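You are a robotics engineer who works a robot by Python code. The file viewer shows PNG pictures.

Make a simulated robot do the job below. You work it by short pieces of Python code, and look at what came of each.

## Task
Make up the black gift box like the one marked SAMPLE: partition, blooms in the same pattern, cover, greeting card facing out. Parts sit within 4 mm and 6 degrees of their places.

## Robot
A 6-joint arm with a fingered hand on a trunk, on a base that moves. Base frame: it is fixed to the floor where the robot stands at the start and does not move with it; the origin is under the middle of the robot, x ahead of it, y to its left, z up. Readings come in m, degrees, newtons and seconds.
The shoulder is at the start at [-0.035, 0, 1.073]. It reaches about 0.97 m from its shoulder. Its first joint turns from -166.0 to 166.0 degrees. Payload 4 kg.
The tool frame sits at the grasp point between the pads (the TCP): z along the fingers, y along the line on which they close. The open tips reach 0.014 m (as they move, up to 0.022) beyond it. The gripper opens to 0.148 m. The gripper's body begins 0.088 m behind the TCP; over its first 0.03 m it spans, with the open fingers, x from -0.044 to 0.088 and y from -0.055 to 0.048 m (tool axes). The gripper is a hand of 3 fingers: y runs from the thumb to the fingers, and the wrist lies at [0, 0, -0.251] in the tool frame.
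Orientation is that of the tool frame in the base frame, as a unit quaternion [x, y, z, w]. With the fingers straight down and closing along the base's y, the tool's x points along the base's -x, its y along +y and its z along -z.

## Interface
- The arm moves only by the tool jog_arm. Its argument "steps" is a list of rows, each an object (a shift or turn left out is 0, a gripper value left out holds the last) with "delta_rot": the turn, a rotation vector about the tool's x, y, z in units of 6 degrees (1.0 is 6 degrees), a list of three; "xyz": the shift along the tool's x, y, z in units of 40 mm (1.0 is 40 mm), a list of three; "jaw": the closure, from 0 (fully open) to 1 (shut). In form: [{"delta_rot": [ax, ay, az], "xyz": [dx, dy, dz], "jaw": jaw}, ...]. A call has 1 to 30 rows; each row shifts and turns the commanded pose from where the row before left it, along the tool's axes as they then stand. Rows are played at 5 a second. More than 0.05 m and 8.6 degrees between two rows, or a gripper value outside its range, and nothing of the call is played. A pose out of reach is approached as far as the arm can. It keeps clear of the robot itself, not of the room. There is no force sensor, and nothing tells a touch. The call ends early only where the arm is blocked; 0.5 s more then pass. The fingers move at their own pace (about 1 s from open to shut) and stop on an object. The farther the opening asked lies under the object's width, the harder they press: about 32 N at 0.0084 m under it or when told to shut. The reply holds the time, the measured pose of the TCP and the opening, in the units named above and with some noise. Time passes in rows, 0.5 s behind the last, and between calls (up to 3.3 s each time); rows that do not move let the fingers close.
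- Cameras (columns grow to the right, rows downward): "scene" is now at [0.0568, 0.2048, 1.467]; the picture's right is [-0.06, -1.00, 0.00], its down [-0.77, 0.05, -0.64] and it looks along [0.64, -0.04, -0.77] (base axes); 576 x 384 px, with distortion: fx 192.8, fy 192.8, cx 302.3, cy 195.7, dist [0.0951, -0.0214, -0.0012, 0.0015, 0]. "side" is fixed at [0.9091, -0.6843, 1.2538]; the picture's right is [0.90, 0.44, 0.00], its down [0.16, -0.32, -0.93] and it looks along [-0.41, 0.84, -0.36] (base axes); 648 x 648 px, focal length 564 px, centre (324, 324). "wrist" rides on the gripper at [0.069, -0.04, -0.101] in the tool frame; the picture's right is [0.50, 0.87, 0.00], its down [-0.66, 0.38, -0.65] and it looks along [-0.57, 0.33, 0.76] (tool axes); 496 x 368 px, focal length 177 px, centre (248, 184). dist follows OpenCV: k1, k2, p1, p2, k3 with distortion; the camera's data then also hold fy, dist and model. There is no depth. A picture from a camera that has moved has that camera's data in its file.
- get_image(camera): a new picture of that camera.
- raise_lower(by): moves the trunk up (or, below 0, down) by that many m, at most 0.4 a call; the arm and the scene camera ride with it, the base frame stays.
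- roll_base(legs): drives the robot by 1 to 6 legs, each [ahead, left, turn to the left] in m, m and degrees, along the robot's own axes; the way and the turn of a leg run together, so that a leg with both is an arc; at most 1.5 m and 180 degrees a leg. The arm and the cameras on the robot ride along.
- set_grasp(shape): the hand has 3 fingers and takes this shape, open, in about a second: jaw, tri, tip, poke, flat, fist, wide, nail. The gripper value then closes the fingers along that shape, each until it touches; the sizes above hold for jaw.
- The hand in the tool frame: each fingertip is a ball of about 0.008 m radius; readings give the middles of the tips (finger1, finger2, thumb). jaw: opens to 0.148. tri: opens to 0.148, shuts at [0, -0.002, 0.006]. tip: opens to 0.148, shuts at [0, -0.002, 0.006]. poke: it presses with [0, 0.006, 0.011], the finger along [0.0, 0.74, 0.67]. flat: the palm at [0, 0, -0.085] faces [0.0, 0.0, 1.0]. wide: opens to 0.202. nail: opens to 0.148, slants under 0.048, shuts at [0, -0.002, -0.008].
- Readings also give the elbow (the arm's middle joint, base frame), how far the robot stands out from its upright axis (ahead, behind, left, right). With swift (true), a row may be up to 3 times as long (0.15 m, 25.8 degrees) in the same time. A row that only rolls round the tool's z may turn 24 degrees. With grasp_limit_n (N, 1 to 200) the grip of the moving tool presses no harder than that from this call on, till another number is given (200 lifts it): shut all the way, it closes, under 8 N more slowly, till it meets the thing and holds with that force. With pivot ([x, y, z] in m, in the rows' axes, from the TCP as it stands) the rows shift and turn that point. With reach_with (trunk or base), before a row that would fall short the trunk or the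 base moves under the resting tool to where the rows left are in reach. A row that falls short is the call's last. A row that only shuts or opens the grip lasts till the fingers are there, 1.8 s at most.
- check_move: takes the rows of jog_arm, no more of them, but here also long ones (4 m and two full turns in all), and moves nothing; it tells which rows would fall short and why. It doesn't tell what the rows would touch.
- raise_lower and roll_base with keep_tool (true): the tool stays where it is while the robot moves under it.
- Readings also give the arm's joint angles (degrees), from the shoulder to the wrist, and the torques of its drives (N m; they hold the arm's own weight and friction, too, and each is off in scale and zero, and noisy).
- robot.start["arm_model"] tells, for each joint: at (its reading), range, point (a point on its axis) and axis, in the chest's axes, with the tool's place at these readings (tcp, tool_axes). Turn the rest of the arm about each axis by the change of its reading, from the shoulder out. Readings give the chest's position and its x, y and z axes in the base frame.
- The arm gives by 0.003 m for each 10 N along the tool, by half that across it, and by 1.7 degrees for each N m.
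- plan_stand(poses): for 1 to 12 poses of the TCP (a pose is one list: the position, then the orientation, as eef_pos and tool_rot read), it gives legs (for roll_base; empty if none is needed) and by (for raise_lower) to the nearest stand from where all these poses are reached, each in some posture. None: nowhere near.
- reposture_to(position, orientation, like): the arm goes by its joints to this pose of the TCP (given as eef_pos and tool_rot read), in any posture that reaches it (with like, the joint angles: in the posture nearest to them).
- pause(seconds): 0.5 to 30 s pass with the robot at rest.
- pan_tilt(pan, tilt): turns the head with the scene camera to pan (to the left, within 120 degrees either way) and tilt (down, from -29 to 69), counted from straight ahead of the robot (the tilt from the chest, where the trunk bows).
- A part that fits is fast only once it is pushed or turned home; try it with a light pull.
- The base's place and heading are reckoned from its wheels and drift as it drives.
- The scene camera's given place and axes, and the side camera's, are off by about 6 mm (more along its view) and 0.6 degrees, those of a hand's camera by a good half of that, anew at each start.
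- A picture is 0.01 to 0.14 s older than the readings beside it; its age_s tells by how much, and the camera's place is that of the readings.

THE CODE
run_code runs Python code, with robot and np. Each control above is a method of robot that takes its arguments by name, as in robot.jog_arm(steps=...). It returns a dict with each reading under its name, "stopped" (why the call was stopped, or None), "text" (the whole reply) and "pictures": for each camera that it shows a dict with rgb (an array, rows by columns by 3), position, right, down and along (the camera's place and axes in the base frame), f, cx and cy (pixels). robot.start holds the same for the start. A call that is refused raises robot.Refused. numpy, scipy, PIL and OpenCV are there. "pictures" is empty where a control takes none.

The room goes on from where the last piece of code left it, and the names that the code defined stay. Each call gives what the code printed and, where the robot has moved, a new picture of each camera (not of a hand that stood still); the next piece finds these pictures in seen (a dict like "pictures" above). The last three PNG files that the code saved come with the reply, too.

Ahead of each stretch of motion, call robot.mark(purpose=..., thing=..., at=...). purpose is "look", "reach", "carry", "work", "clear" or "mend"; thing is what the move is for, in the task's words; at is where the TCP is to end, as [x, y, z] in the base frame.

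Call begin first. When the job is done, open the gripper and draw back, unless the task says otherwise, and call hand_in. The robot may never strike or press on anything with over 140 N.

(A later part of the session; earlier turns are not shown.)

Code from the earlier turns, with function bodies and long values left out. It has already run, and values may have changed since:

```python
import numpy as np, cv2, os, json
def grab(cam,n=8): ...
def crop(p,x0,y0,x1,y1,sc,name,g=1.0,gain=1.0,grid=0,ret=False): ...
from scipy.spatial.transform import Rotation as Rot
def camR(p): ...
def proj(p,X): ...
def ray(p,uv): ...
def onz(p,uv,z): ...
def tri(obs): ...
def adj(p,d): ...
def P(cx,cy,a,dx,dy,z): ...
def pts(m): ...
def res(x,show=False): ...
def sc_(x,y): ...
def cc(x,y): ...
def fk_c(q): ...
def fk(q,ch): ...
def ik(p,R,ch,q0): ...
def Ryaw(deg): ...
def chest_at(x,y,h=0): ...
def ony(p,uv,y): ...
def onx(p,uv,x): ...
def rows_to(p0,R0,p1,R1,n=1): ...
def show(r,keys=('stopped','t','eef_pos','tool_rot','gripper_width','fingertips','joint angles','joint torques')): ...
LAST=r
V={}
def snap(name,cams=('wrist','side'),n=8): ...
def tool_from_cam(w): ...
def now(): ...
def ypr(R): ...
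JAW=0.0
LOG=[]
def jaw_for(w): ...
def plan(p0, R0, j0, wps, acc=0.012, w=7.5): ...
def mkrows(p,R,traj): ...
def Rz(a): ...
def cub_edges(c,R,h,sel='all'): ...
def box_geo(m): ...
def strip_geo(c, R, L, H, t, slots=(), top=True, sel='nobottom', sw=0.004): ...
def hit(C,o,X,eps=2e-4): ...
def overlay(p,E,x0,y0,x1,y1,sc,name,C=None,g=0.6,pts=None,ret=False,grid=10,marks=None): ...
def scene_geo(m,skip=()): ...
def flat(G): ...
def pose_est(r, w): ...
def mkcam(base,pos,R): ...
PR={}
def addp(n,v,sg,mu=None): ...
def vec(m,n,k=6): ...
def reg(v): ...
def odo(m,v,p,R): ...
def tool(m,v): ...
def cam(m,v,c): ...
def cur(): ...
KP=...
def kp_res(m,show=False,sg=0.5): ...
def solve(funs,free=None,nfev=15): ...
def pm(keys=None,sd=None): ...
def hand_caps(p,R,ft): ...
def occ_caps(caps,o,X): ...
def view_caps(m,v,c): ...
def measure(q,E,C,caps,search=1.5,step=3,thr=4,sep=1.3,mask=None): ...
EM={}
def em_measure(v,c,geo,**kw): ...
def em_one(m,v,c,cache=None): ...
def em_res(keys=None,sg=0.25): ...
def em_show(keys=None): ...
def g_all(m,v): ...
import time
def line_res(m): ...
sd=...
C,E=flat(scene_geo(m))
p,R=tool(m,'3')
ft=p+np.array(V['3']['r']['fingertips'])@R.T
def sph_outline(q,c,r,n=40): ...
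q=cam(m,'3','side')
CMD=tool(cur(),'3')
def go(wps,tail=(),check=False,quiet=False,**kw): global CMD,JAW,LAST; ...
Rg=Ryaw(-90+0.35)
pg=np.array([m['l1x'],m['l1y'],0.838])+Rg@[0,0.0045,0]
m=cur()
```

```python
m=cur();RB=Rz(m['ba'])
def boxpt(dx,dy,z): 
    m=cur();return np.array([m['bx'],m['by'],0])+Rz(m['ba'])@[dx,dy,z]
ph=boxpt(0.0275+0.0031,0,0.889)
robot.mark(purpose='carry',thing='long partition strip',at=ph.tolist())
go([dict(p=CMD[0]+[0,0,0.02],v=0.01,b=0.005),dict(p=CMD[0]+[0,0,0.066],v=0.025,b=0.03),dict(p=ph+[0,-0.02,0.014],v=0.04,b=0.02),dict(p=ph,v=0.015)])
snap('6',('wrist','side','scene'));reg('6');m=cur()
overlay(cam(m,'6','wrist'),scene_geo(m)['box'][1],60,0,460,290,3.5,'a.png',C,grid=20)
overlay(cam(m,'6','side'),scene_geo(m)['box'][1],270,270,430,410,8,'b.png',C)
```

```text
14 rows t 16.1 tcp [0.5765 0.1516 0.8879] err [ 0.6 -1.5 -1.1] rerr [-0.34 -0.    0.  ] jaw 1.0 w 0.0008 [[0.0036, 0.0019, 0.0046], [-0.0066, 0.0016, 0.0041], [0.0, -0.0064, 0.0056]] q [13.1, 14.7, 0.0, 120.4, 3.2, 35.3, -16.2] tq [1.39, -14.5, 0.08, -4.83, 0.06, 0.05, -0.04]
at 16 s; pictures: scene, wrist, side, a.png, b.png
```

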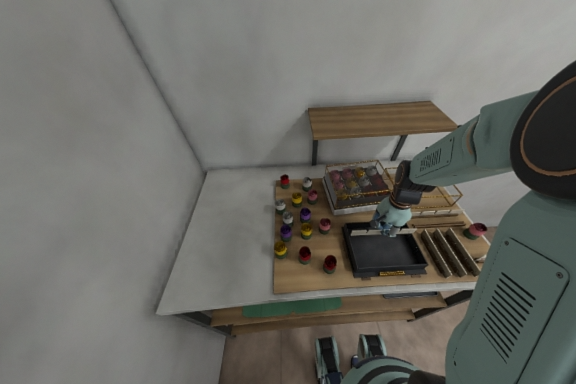

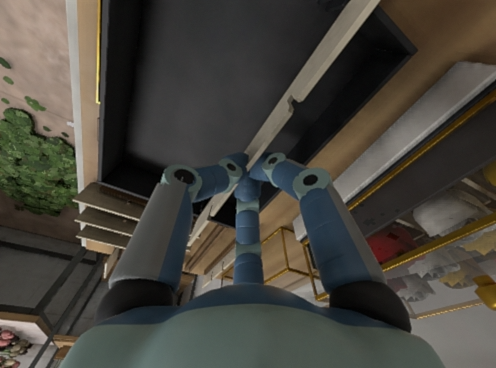

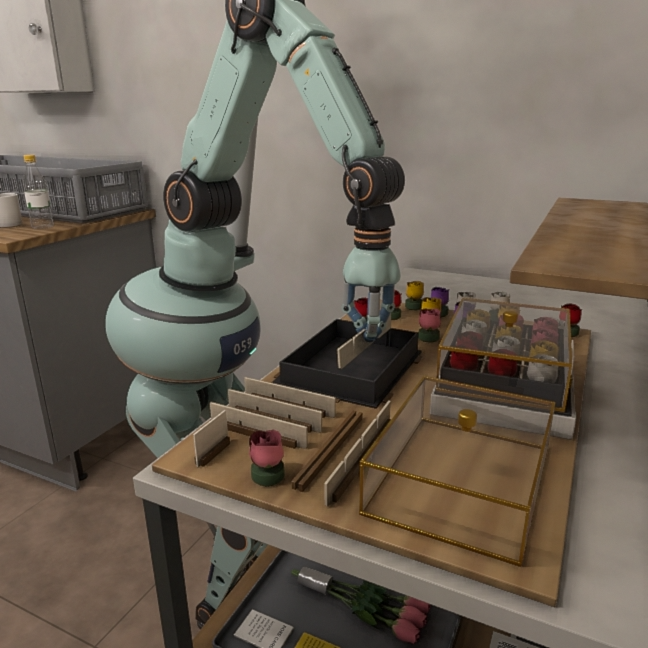

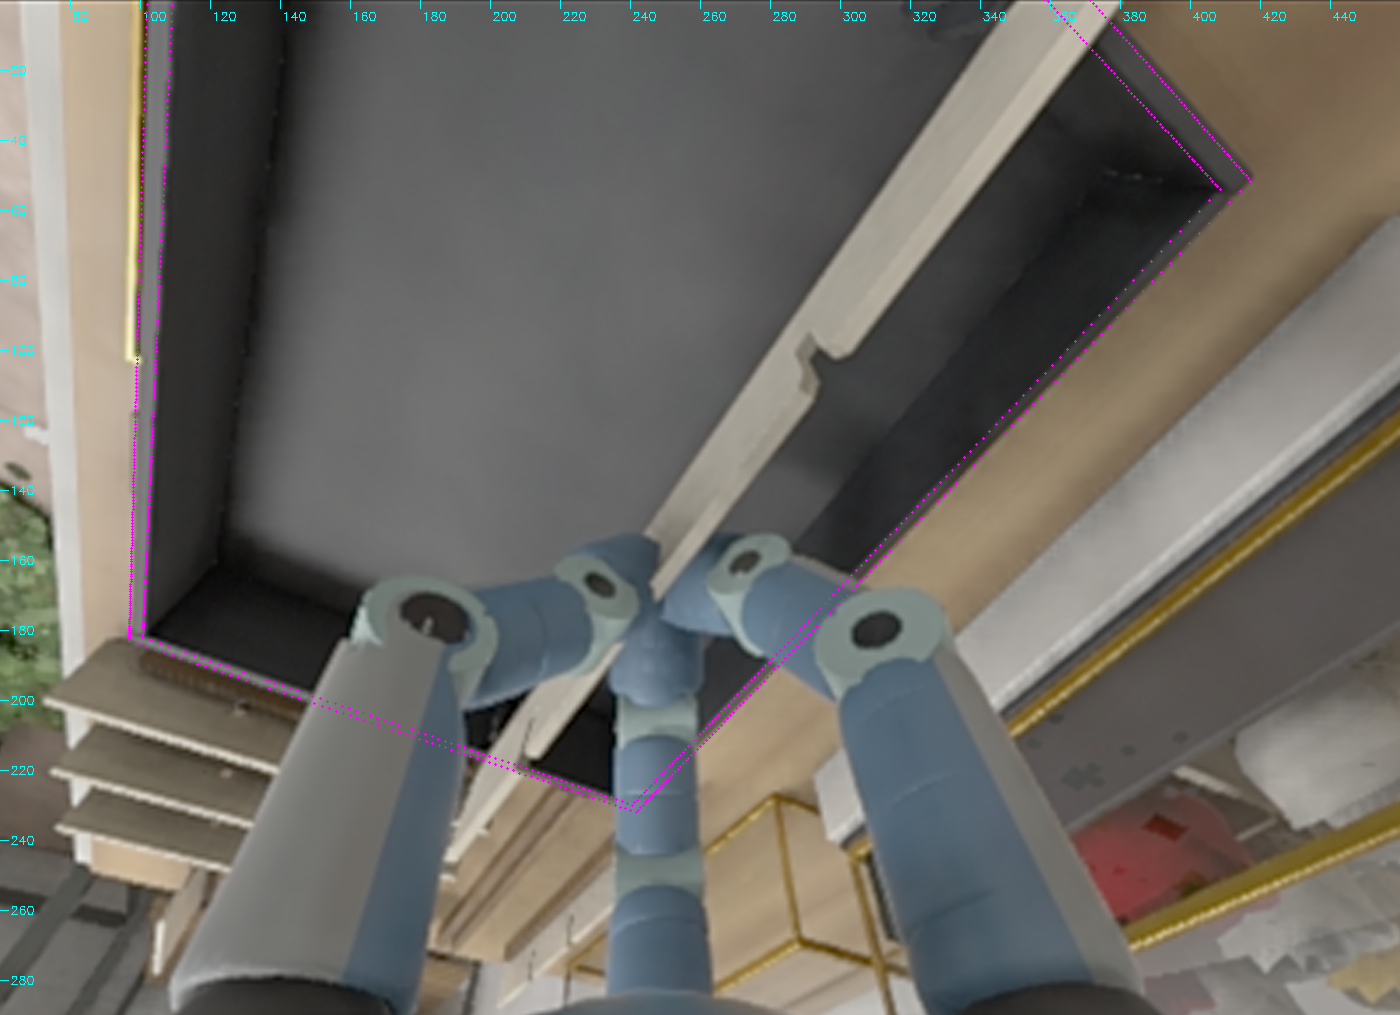

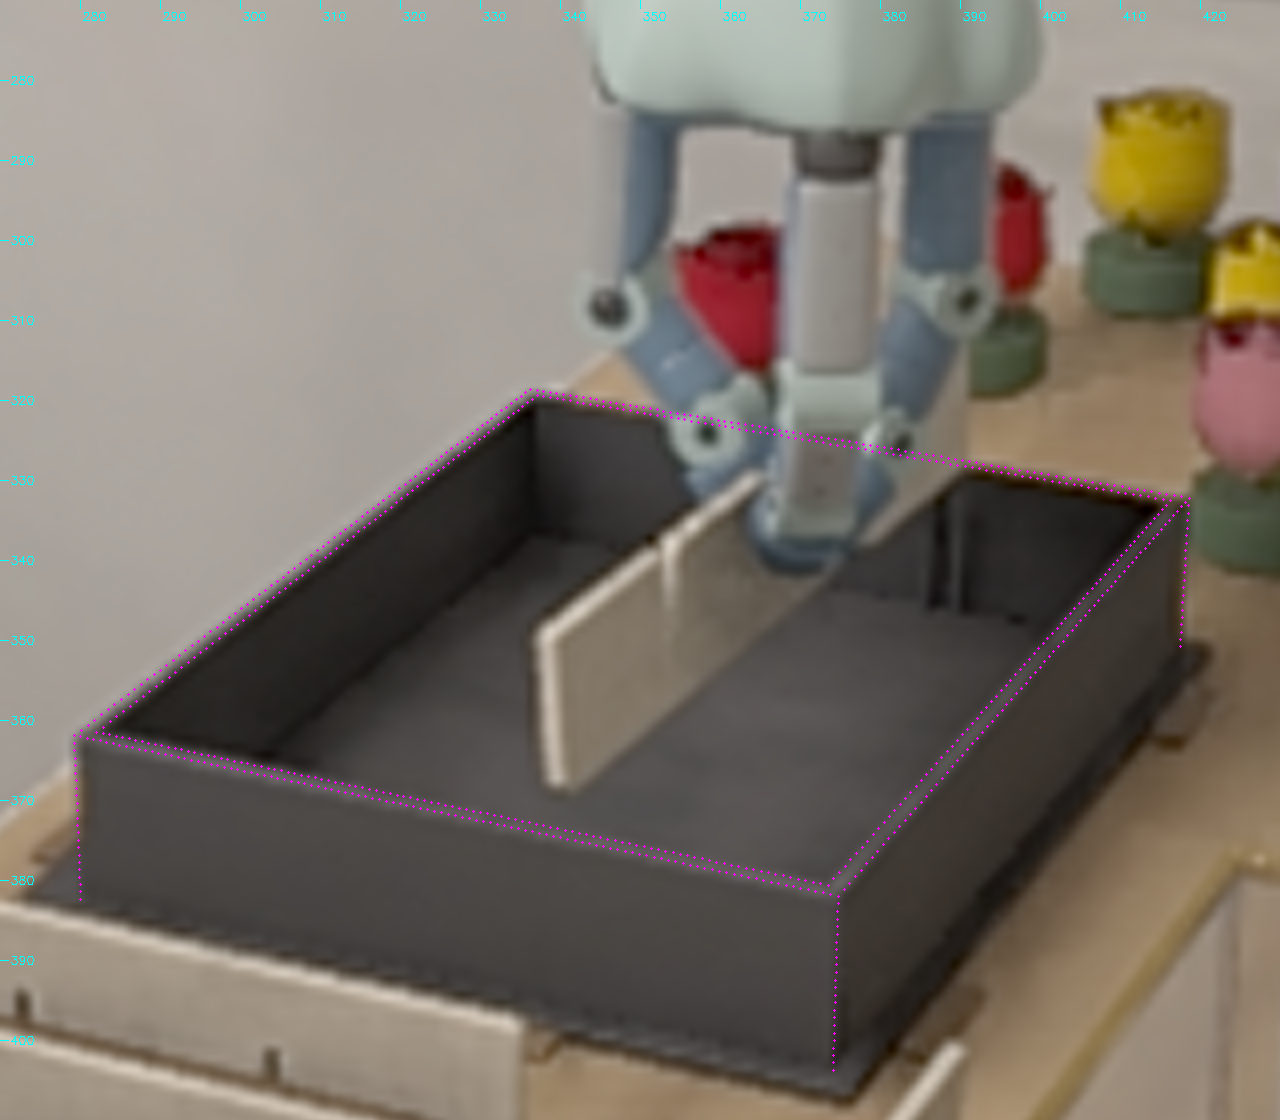

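```python
crop(V['6']['wrist'],180,130,300,265,9,'a.png',g=0.6,grid=10)
crop(V['6']['side'],330,295,400,375,15,'b.png',g=0.7,grid=10)
m=cur();qs=cam(m,'6','side');qw=cam(m,'6','wrist');p,R=tool(m,'6')
for uv in[(337.9,349),(339.75,368.4)]: X=ony(qs,uv,p[1]-0.1065);print(X,R.T@(X-p))
X=ony(qs,(390.3,328),p[1]+0.1065);print(X,R.T@(X-p))
print(tri([(qs,(353.6,337.3)),(qw,(211.5,218))]))
```

```text
[0.5664 0.0451 0.8943] [-0.1065 -0.0107 -0.0057]
[0.5697 0.0451 0.8616] [-0.1063 -0.0074  0.027 ]
[0.5756 0.2581 0.8544] [ 0.1067 -0.0002  0.0329]
(array([0.5692, 0.1006, 0.8935]), [array([0.3, 0. ]), array([-0.2, -0. ])])
at 16 s; pictures: a.png, b.png
```

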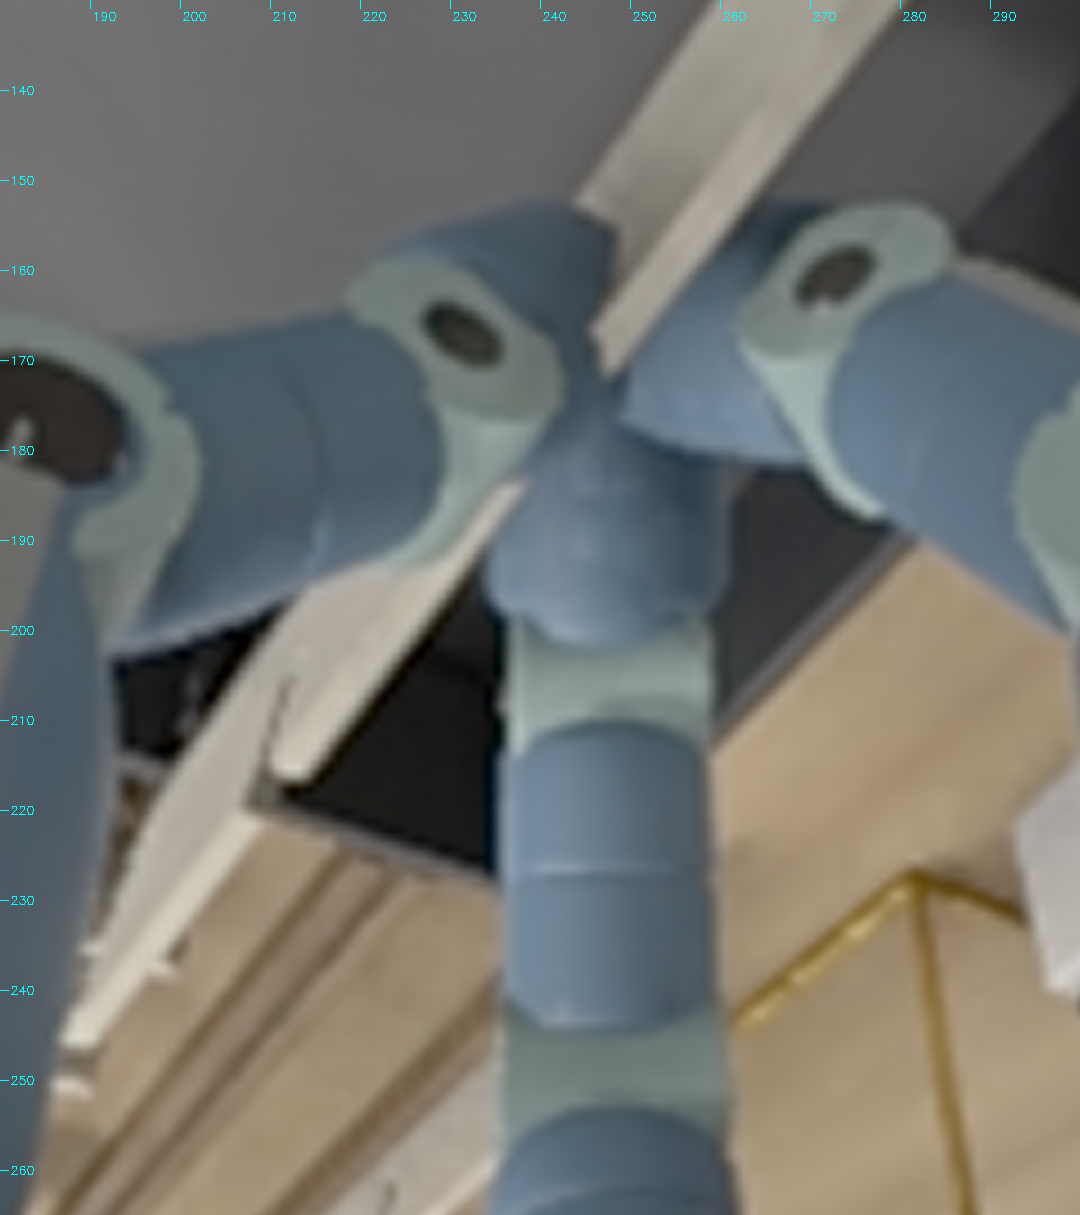

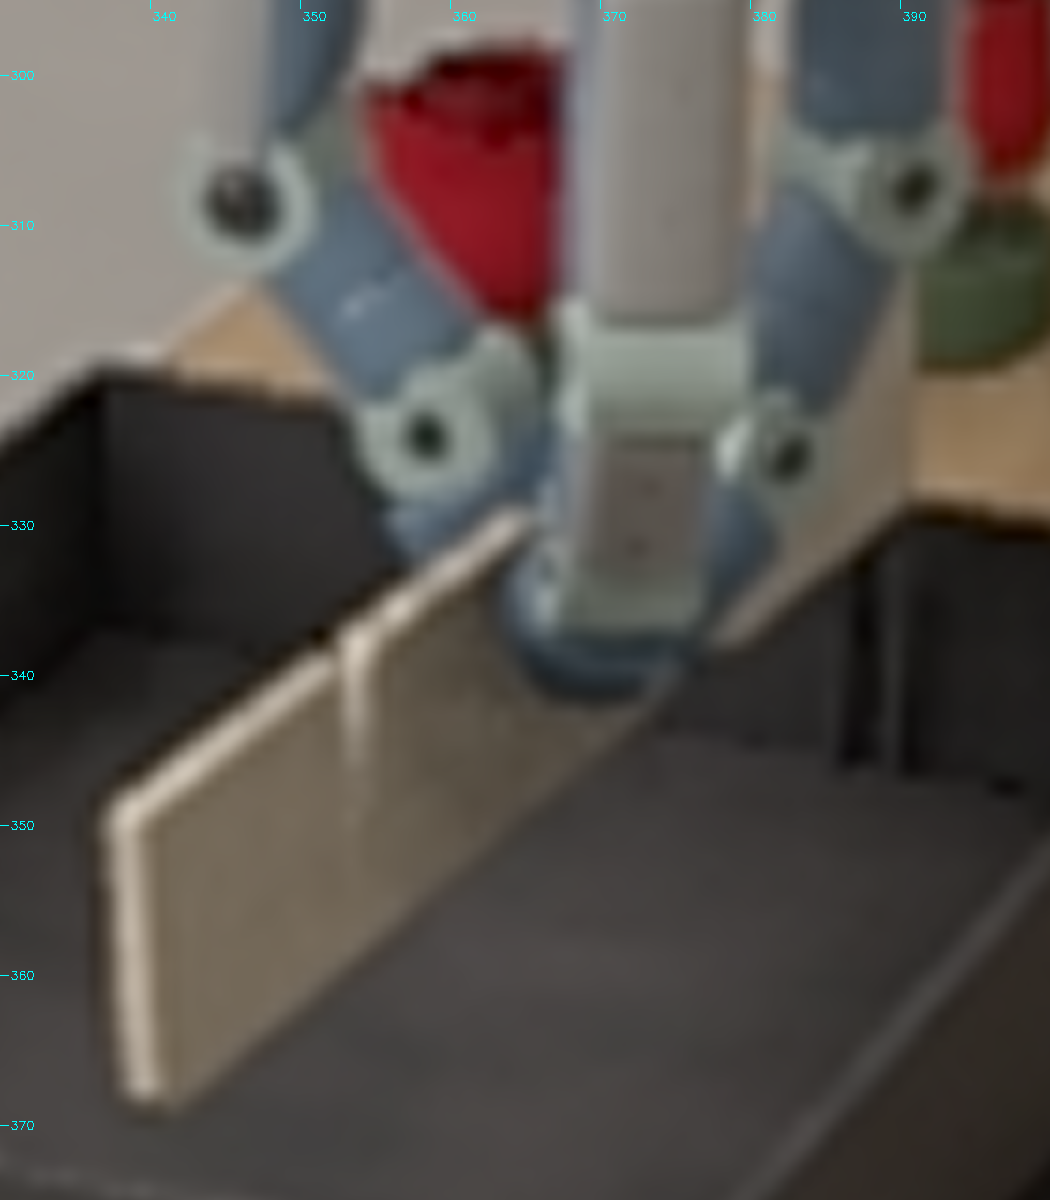

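```python
for k,v,sg in[('pit',0.0549,0.001),('sw',0.0022,0.001),('mw',0.004,0.001),('md',0.0035,0.002),('sd',0.016,0.002)]: addp(k,v,sg)
def slot_strip(m,c,R,L,slots,up=True,bottom=False):
    # c: middle of the top edge; local x along, z up. slots open upward (up) or downward
    H=m['sh'];t=m['st']/2;sw,mw,md,sd=m['sw'],m['mw'],m['md'],m['sd'];xs=[s_*m['pit'] for s_ in slots]
    Z=(lambda d:-d) if up else (lambda d:-H+d)
    prof=[(-L/2,Z(H)),(-L/2,Z(0))]
    for x in xs: prof+=[(x-mw,Z(0)),(x-sw,Z(md)),(x-sw,Z(sd)),(x+sw,Z(sd)),(x+sw,Z(md)),(x+mw,Z(0))]
    prof+=[(L/2,Z(0)),(L/2,Z(H))];n=len(prof);pr=np.array(prof)
    A=c+np.c_[pr[:,0],np.full(n,t),pr[:,1]]@R.T;B=A-2*t*R[:,1];E=[]
    for i in range(n):
        j=(i+1)%n
        if not bottom and pr[i,1]<-H+1e-6 and pr[j,1]<-H+1e-6: continue
        E+=[(A[i],A[j]),(B[i],B[j])]
    E+=[(A[i],B[i]) for i in range(n) if (abs(pr[i,1])<1e-6 or (bottom and pr[i,1]<-H+1e-6))]
    cb=lambda x0,x1,d0,d1:(c+R@np.array([(x0+x1)/2,0,Z((d0+d1)/2)]),R,np.array([(x1-x0)/2,t,(d1-d0)/2]))
    C=[cb(-L/2,L/2,sd,H)]
    for w,d0,d1 in((sw,md,sd+0.001),(mw,0,md+0.001)):
        b=[-L/2]+sum([[x-w,x+w] for x in xs],[])+[L/2];C+=[cb(b[i],b[i+1],d0,d1) for i in range(0,len(b),2)]
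    return C,E
def rack_geo(m,k):
    c=np.array([m[k+'x'],m[k+'y'],m['zb']+m['sh']])
    if k[0]=='l': return slot_strip(m,c,Rz(m[k+'a']+np.pi/2),m['ll'],(-1,0,1))
    if k[0]=='s': return strip_geo(c,Rz(m[k+'a']),m['sl'],m['sh'],m['st'])
    return strip_geo(np.array([m['kx'],m['ky'],m['zb']+m['kh']]),Rz(m['ka']+np.pi/2),m['kl'],m['kh'],m['kt'])
def mkgeo(keys,held=None,placed=()):
    def g(m,v):
        G={}
        for k in keys: G[k]=box_geo(m) if k=='box' else rack_geo(m,k)
        for k in placed: G['p'+k]=placed_geo(m,k)
        if held: G['held']=held_geo(m,v,*held)
        return G
    return g
FLIP=np.diag([1.,-1,-1])
def held_pose(m,v,h):
    p,R=tool(m,v);d=vec(m,h);return p+R@d[:3],R@Rot.from_rotvec(d[3:]).as_matrix()@FLIP
def held_geo(m,v,h,kind):
    c,R=held_pose(m,v,h)
    if kind=='l': return slot_strip(m,c,R,m['ll'],(-1,0,1),True,True)
    if kind=='s': return slot_strip(m,c,R,m['sl'],(-.5,.5),False,True)
    return strip_geo(c,R,m['kl'],m['kh'],m['kt'],sel='all')
gA=mkgeo(['s1','s2','s3','l1','l2','k'])
for it in range(3):
    for v in '34': em_measure(v,'wrist',gA,search=1.5 if it<2 else 1.0,step=2)
    sd=solve([em_res([('3','wrist'),('4','wrist')])],free=lambda k:k in('pit','sw','mw','md','sd') or k.startswith('v4_'),nfev=6)
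pm(['pit','sw','mw','md','sd'],sd);print(vec(cur(),'v4_')*1000)
m=cur();C,E=flat(gA(m,'4'))
overlay(cam(m,'4','wrist'),E,270,85,375,170,13,'a.png',C,g=0.8)
for i,x in enumerate([0,-0.0055,-0.003,-0.1,0.02,0.035]): addp('ha%d'%i,x,0.05)
def kp6(m):
    c,R=held_pose(m,'6','ha');qs=cam(m,'6','side');qw=cam(m,'6','wrist');L=m['ll']/2;H=m['sh'];pit=m['pit']
    f=lambda x,y,z:c+R@[x,y,z]
    return np.r_[(proj(qs,[f(-L,0,0),f(-L,0,-H),f(L,-0.0017,-H)])-[(338.2,348.9),(339.75,368.3),(390.6,328)]).ravel(),
      (proj(qw,[f(-pit+0.004,0,0),f(-pit-0.004,0,0),f(pit+0.004,0,0),f(pit-0.004,0,0)])-[(212.3,216.6),(207.8,220.5),(300.7,101.8),(290.5,112.5)]).ravel()]/0.7
solve([kp6],free=lambda k:k.startswith('ha'));m=cur();print(vec(m,'ha'),kp6(m))
g6=mkgeo(['box','s1','s2','s3','l2'],('ha','l'));C,E=flat(g6(m,'6'))
overlay(cam(m,'6','wrist'),E,170,0,420,260,5,'b.png',C)
overlay(cam(m,'6','side'),E,330,295,400,375,15,'c.png',C)
```

```text
pit=0.0547(0.1) sw=0.0020(0.1) mw=0.0040(0.1) md=0.0037(0.6) sd=0.0151(0.3)
[0.145  0.2365 0.0913 0.5502 0.1517 0.011 ]
[ 0.0006 -0.0056 -0.0026 -0.0709 -0.0284  0.0382] [ 0.4651  0.3762 -0.394  -0.0776  1.4753 -0.1713 -0.4615 -0.7273  0.406   0.9701 -0.246  -2.0766 -0.0082  1.3732]
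at 16 s; pictures: a.png, b.png, c.png
```

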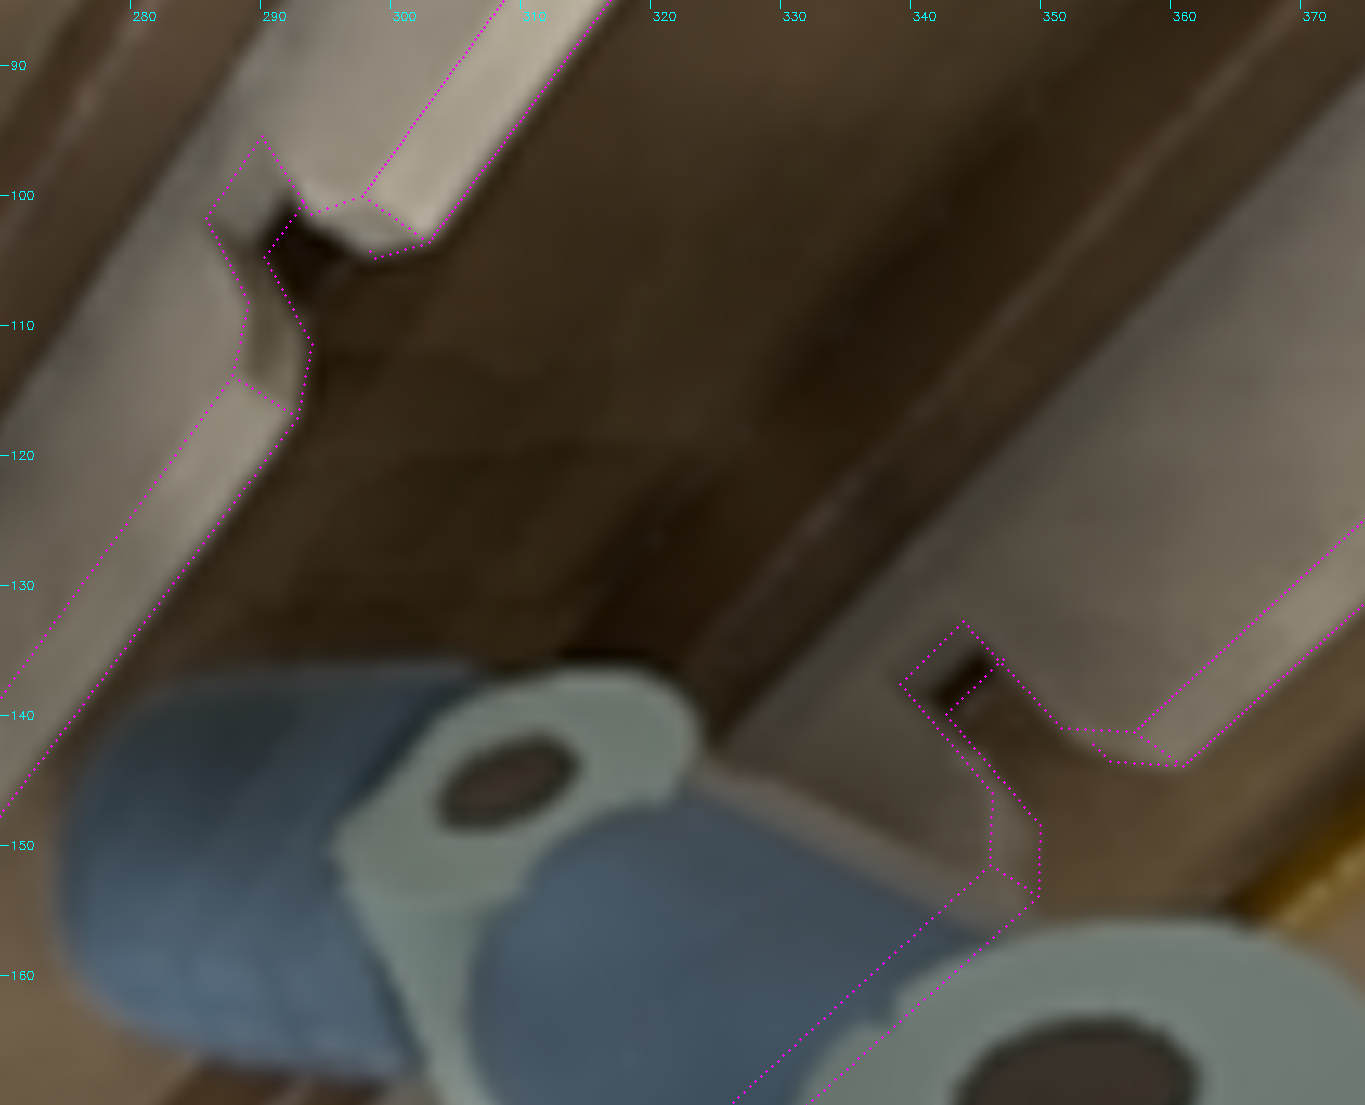

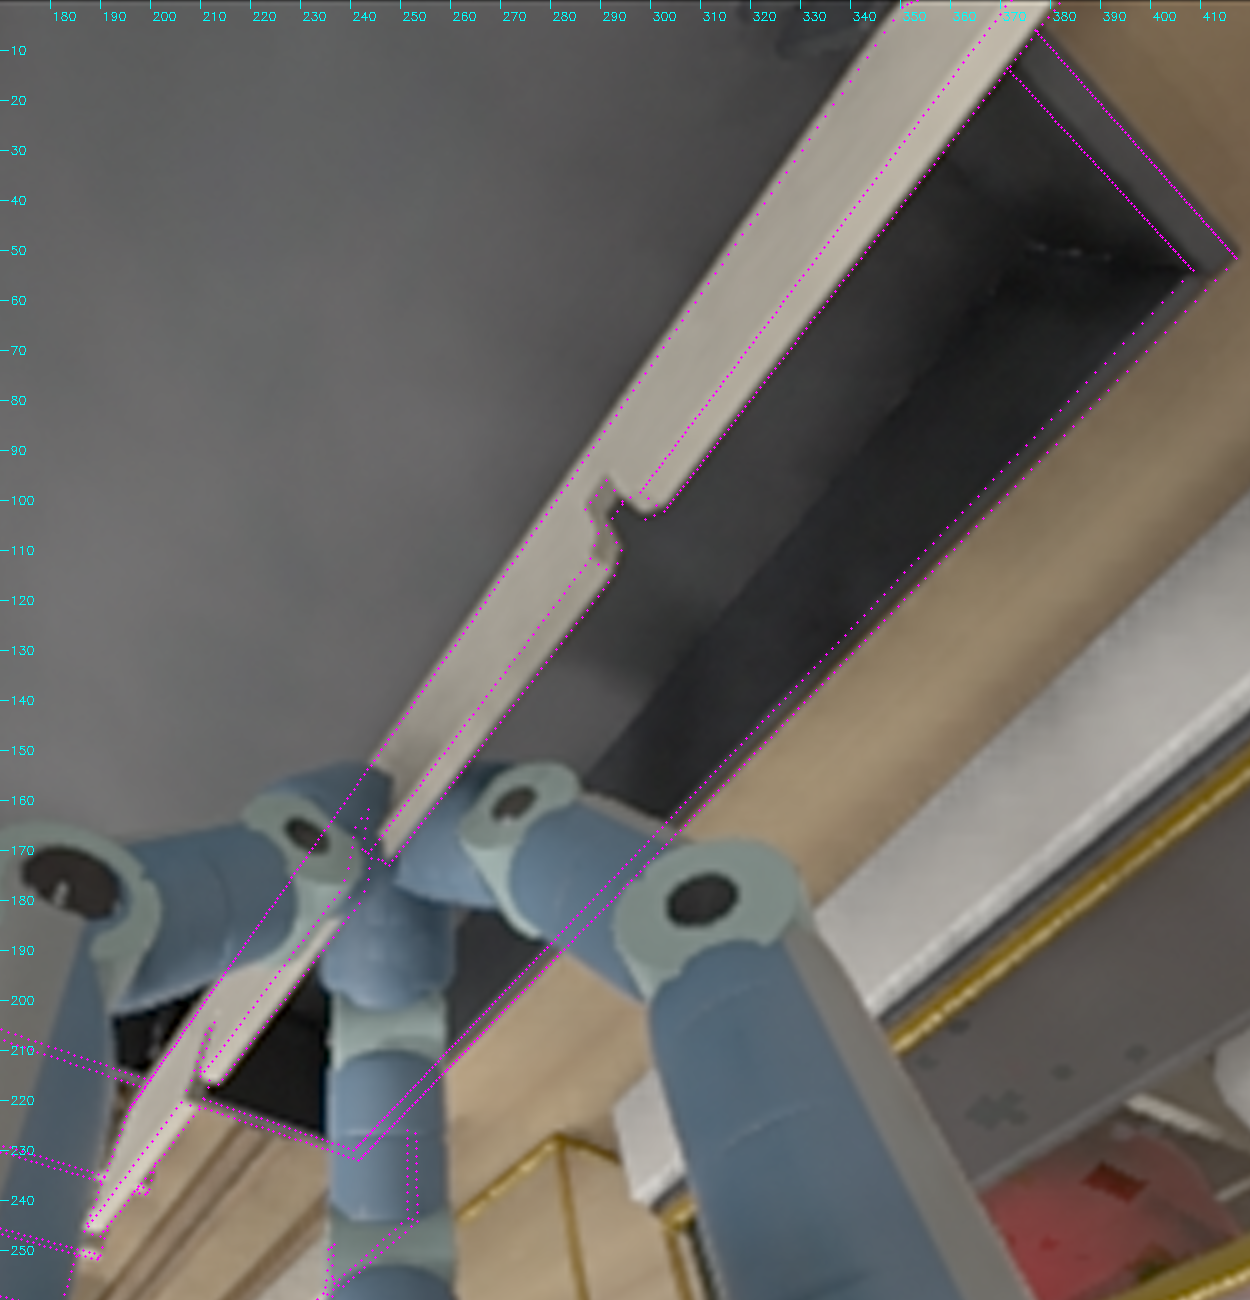

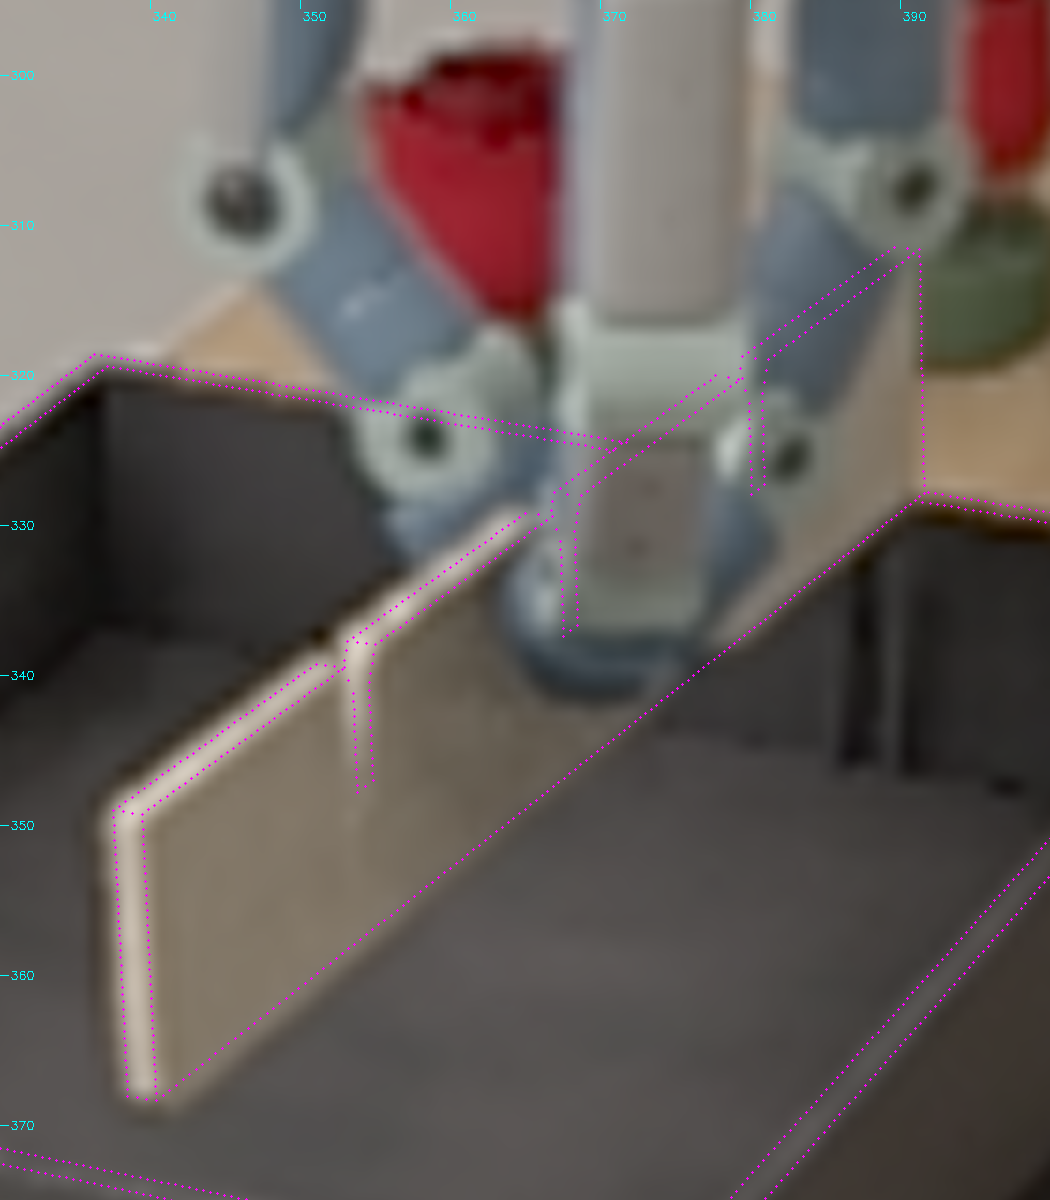

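```python
gA.perview=False
t0=time.time()
for it in range(2):
    for c in('wrist','side'): em_measure('6',c,g6,search=1.5 if it==0 else 1.0,step=2,thr=3)
    solve([em_res([('6','wrist'),('6','side')])],free=lambda k:k.startswith('ha') or k.startswith('v6_'),nfev=6)
for c in('wrist','side'): em_measure('6',c,g6,search=1.0,step=2,thr=3)
sd=solve([lambda m:kp_res(m,sg=0.8),em_res()],nfev=6);em_show();pm(sd=sd);print(time.time()-t0)
def rel(v,h):
    m=cur();c,R=held_pose(m,v,h);RB=Rz(m['ba']);return RB.T@(c-[m['bx'],m['by'],0]),RB.T@R
m=cur()
for v in V: print(v,vec(m,'v%s_'%v)*1000)
c,R=rel('6','ha');print('top mid in box',c,'euler',Rot.from_matrix(R).as_euler('xyz',degrees=True))
for x in(-1,1): print('bottom end',c+R@[x*m['ll']/2,0,-m['sh']])
C,E=flat(g6(m,'6'))
overlay(cam(m,'6','wrist'),E,90,0,420,260,4,'b.png',C,pts=EM[('6','wrist')][1][:,2:4])
overlay(cam(m,'6','side'),E,330,295,425,390,13,'c.png',C,pts=EM[('6','side')][1][:,2:4])
```

```text
0 side 327 mad 0.11 rms 0.21 | 0 wrist 351 mad 0.12 rms 0.20 | 1 wrist 91 mad 0.14 rms 0.17 | 2 wrist 318 mad 0.20 rms 0.24 | 3 wrist 861 mad 0.06 rms 0.14 | 1 scene 7 mad 0.08 rms 0.18 | 0 scene 6 mad 0.07 rms 0.36 | 4 wrist 944 mad 0.09 rms 0.17 | 6 wrist 801 mad 0.10 rms 0.22 | 6 side 402 mad 0.12 rms 0.21 | 
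zb=0.8108(1.0) bx=0.5455(0.5) by=0.1529(0.5) ba=0.3329(1.7) bl=0.2234(0.4) bw=0.1685(0.3) bh=0.0417(0.4) s1x=0.5117(0.6) s1y=-0.0172(0.5) s1a=0.4789(2.2) s2x=0.5119(0.6) s2y=-0.0621(0.6) s2a=0.4300(1.9) s3x=0.5122(0.7) s3y=-0.1071(0.6) s3a=0.4743(1.9) sl=0.1585(0.3) sh=0.0329(0.3) l1x=0.6219(0.7) l1y=-0.0962(0.6) l1a=0.3671(1.7) l2x=0.6668(0.7) l2y=-0.0959(0.7) l2a=0.3945(1.7) ll=0.2141(0.4) lh=0.0330(0.5) kx=0.4827(0.7) ky=-0.1720(0.7) ka=0.3522(2.3) kl=0.0680(0.2) kh=0.0494(0.4) cx=0.7969(0.8) cy=-0.0815(0.8) ca=-0.0010(2.9) cl=0.2304(0.8) cw=0.1745(0.7) ch=0.0700(0.6) bt=0.0033(0.1) bf=0.0030(0.5) st=0.0033(0.0) kt=0.0021(0.1) W0=-0.0004(0.6) S0=-0.0009(1.7) C0=-0.0022(2.2) W1=-0.0002(0.7) S1=0.0048(1.3) C1=0.0002(2.6) W2=-0.0005(0.7) S2=0.0048(1.6) C2=-0.0115(2.1) W3=0.0045(1.0) S3=-0.0033(1.2) C3=0.0011(3.6) W4=-0.0020(1.3) S4=-0.0097(1.5) C4=0.0032(3.0) W5=-0.0059(1.4) S5=0.0036(1.1) C5=-0.0003(2.7) O0=-0.0032(0.8) O1=-0.0040(0.8) O2=0.0008(1.4) pit=0.0549(0.1) sw=0.0020(0.1) mw=0.0040(0.1) md=0.0035(0.5) sd=0.0156(0.3) ha0=0.0007(0.5) ha1=-0.0057(0.6) ha2=-0.0027(0.9) ha3=-0.0702(3.6) ha4=-0.0209(3.1) ha5=0.0347(2.0)
33.44184732437134
0 [ 0.0762 -0.1014  0.2588 -0.2949  0.2435  0.2933]
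1 [-0.02   -0.0074  0.0176 -0.029   0.0222 -0.0639]
2 [ 0.318   0.1485 -0.5438 -0.3003 -0.6108 -0.5596]
3 [-0.2558  0.2902  0.0735 -0.025   0.646   0.9145]
4 [0.0506 0.105  0.1061 0.4141 0.1435 0.3419]
5 [ 0.  0. -0. -0. -0.  0.]
6 [-0.0812 -0.4448  0.0271 -0.3209 -0.0838 -0.7678]
top mid in box [ 0.0252 -0.0011  0.8907] euler [-4.0584  1.4777 87.9447]
bottom end [ 0.0236 -0.109   0.8606]
bottom end [0.0313 0.1049 0.8551]
at 16 s; pictures: b.png, c.png
```

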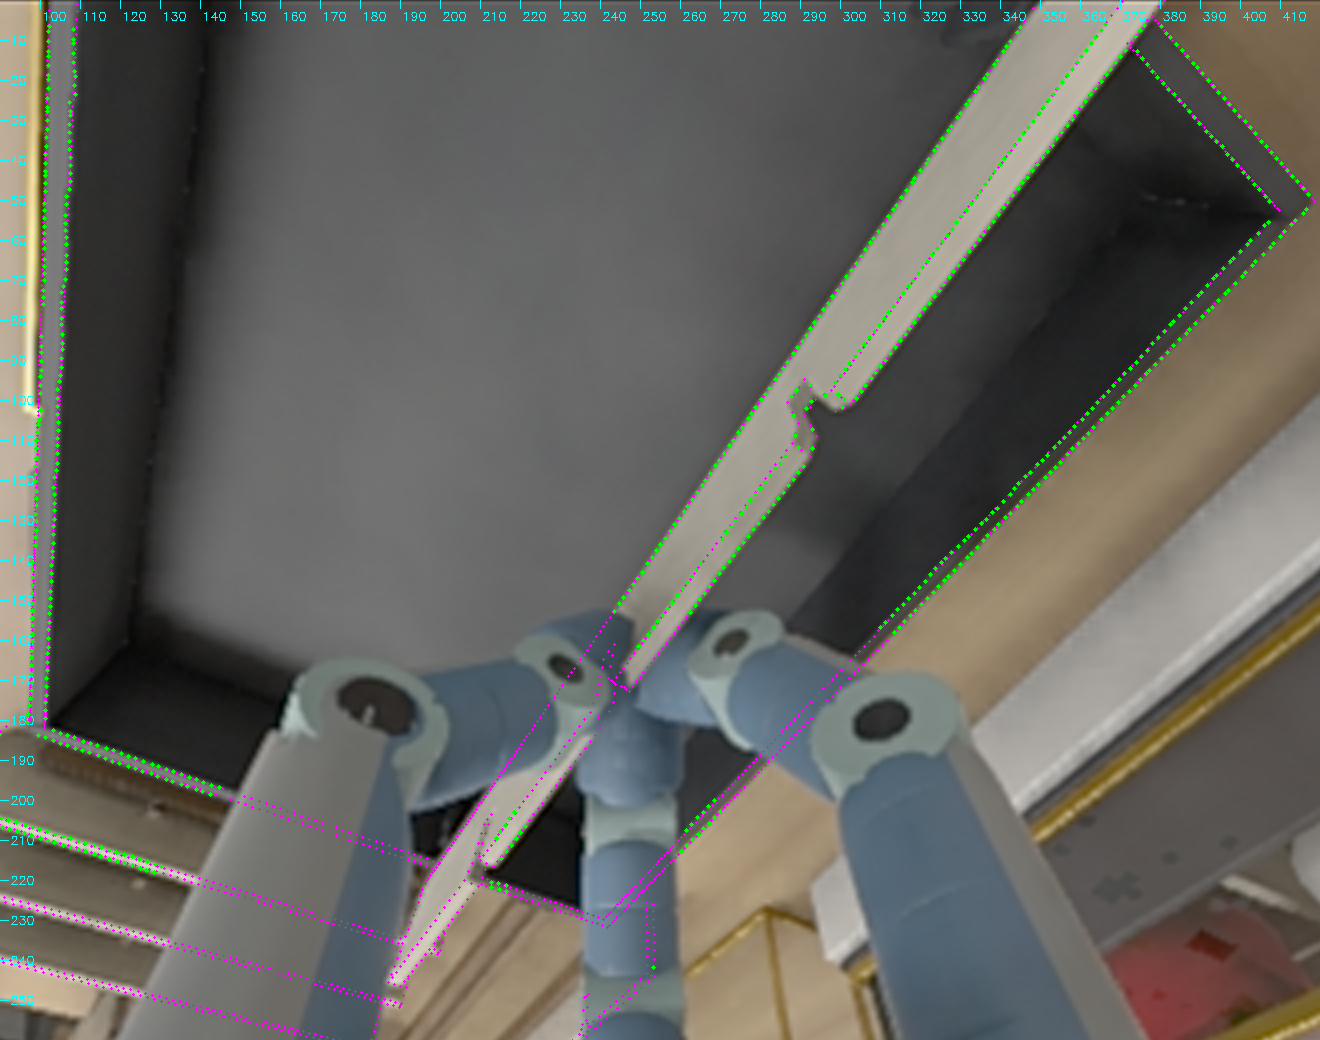

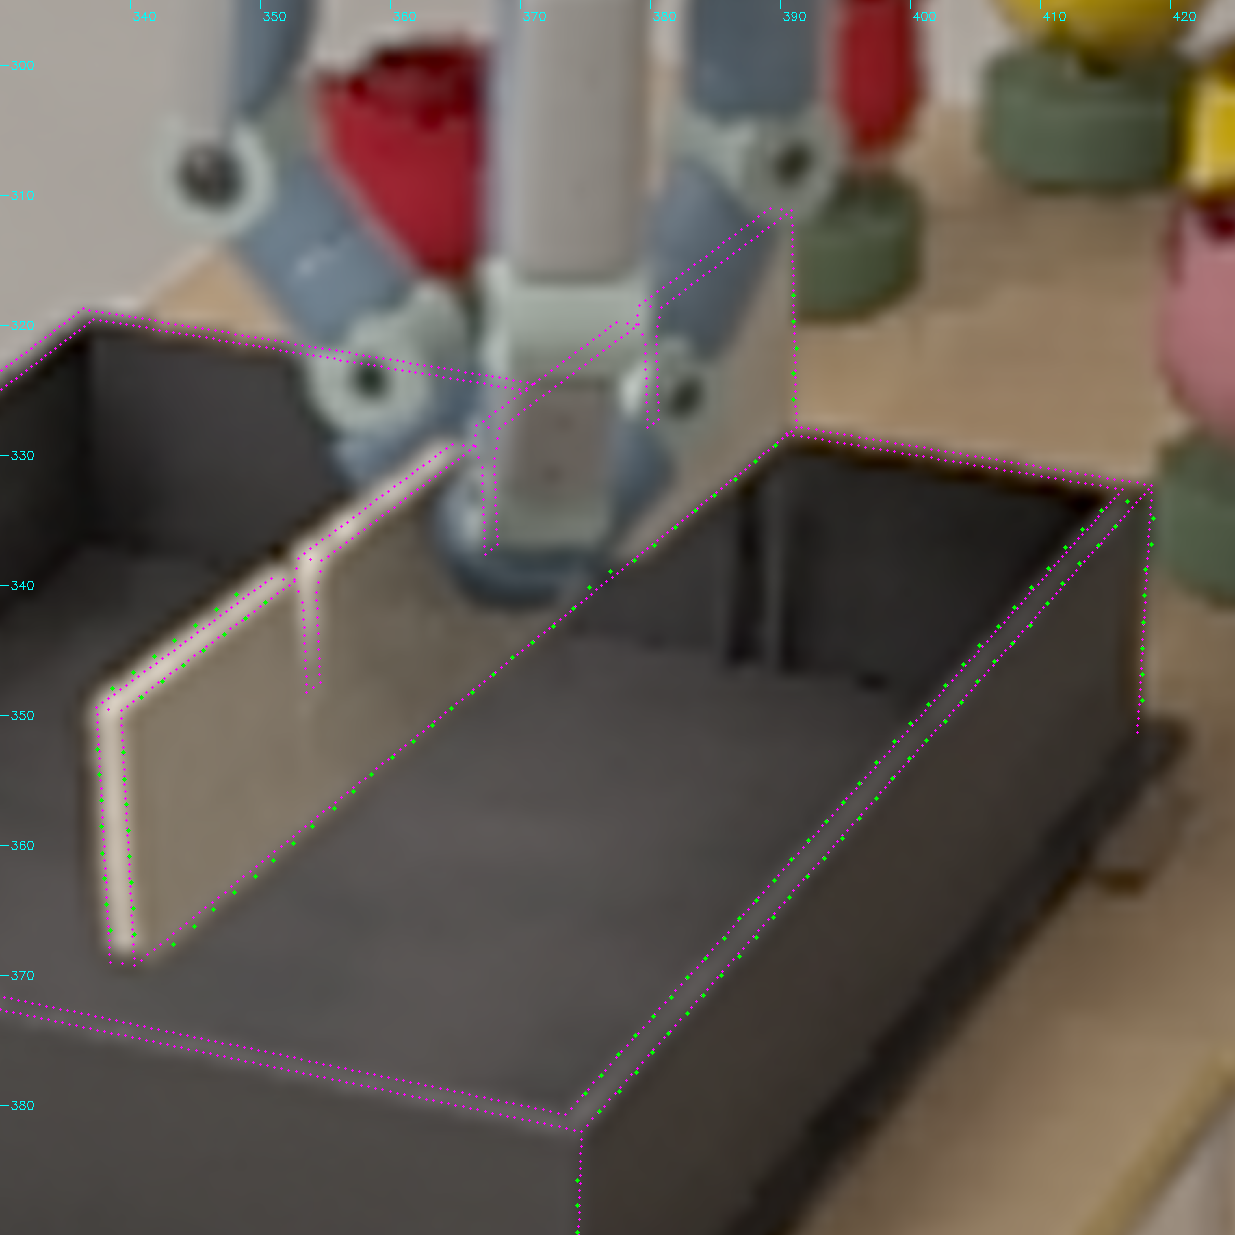

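```python
def cmd_for(v,h,cdes,Rdes,cmd=None):
    # commanded pose that brings the held thing (as seen in view v) to cdes,Rdes (box frame)
    m=cur();c,R=held_pose(m,v,h);RB=Rz(m['ba']);cd=np.array([m['bx'],m['by'],0])+RB@cdes;Rd=RB@Rdes
    p0,R0_=cmd or V[v]['cmd'];Q=Rd@R.T
    return cd+Q@(p0-c),Q@R0_
V['6']['cmd']=CMD
_snap=snap
def shot(name,cams=('wrist','side'),n=8):
    _snap(name,cams,n);reg(name);V[name]['cmd']=CMD
def newheld(h,src,sg=0.05):
    for i in range(6): PR[h+str(i)]=[float(src[i]),float(src[i]),sg]
def fit_held(v,h,geo,cams=('wrist','side'),searches=(2.5,1.5,1.0),extra=()):
    for s_ in searches:
        for c in cams: em_measure(v,c,geo,search=s_,step=2,thr=3)
        sd=solve([em_res([(v,c) for c in cams])],free=lambda k:k.startswith(h) or k.startswith('v%s_'%v) or k in extra,nfev=8)
    em_show([(v,c) for c in cams]);m=cur()
    c,R=rel(v,h);print('in hand',vec(m,h),'sd',np.round([sd[h+str(i)]*1000 for i in range(6)],1),'dv',np.round(vec(m,'v%s_'%v)*1000,1))
    print('top mid in box',c,'euler',Rot.from_matrix(R).as_euler('xyz',degrees=True));return c,R
m=cur();R90=Rz(np.pi/2)
p1,R1=cmd_for('6','ha',[m['pit']/2,0,0.8878],R90)
robot.mark(purpose='carry',thing='long partition strip',at=p1.tolist())
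go([dict(p=p1,R=R1,v=0.004)])
shot('7');newheld('hb',vec(cur(),'ha'));g7=mkgeo(['box','s1','s2','s3','l2'],('hb','l'))
c,R=fit_held('7','hb',g7);m=cur()
for x in(-1,1): print('bottom end',c+R@[x*m['ll']/2,0,-m['sh']])
C,E=flat(g7(m,'7'))
overlay(cam(m,'7','wrist'),E,90,0,420,260,4,'b.png',C)
overlay(cam(m,'7','side'),E,330,295,425,390,13,'c.png',C)
```

```text
2 rows t 16.8 tcp [0.5781 0.1532 0.8854] err [ 0.1 -1.3 -0.4] rerr [-0.32 -0.01 -0.11] jaw 1.0 w 0.0008 [[0.0036, 0.0019, 0.0046], [-0.0066, 0.0016, 0.0041], [0.0, -0.0064, 0.0056]] q [13.1, 17.3, 0.0, 116.5, 3.6, 40.9, -18.4] tq [0.5, -15.68, -0.04, -5.31, 0.03, 0.19, 0.04]
7 wrist 810 mad 0.10 rms 0.19 | 7 side 381 mad 0.12 rms 0.23 | 
in hand [ 0.0008 -0.0058 -0.0027 -0.0744 -0.0209  0.032 ] sd [0.1 0.1 0.3 2.6 3.3 1.1] dv [ 0.7  0.1 -0.4 -0.3 -0.7 -0.8]
top mid in box [0.0277 0.0007 0.8882] euler [-0.2785 -0.0294 90.0158]
bottom end [ 0.0279 -0.1063  0.8552]
bottom end [0.0278 0.1078 0.8553]
at 17 s; pictures: scene, wrist, side, b.png, c.png
```

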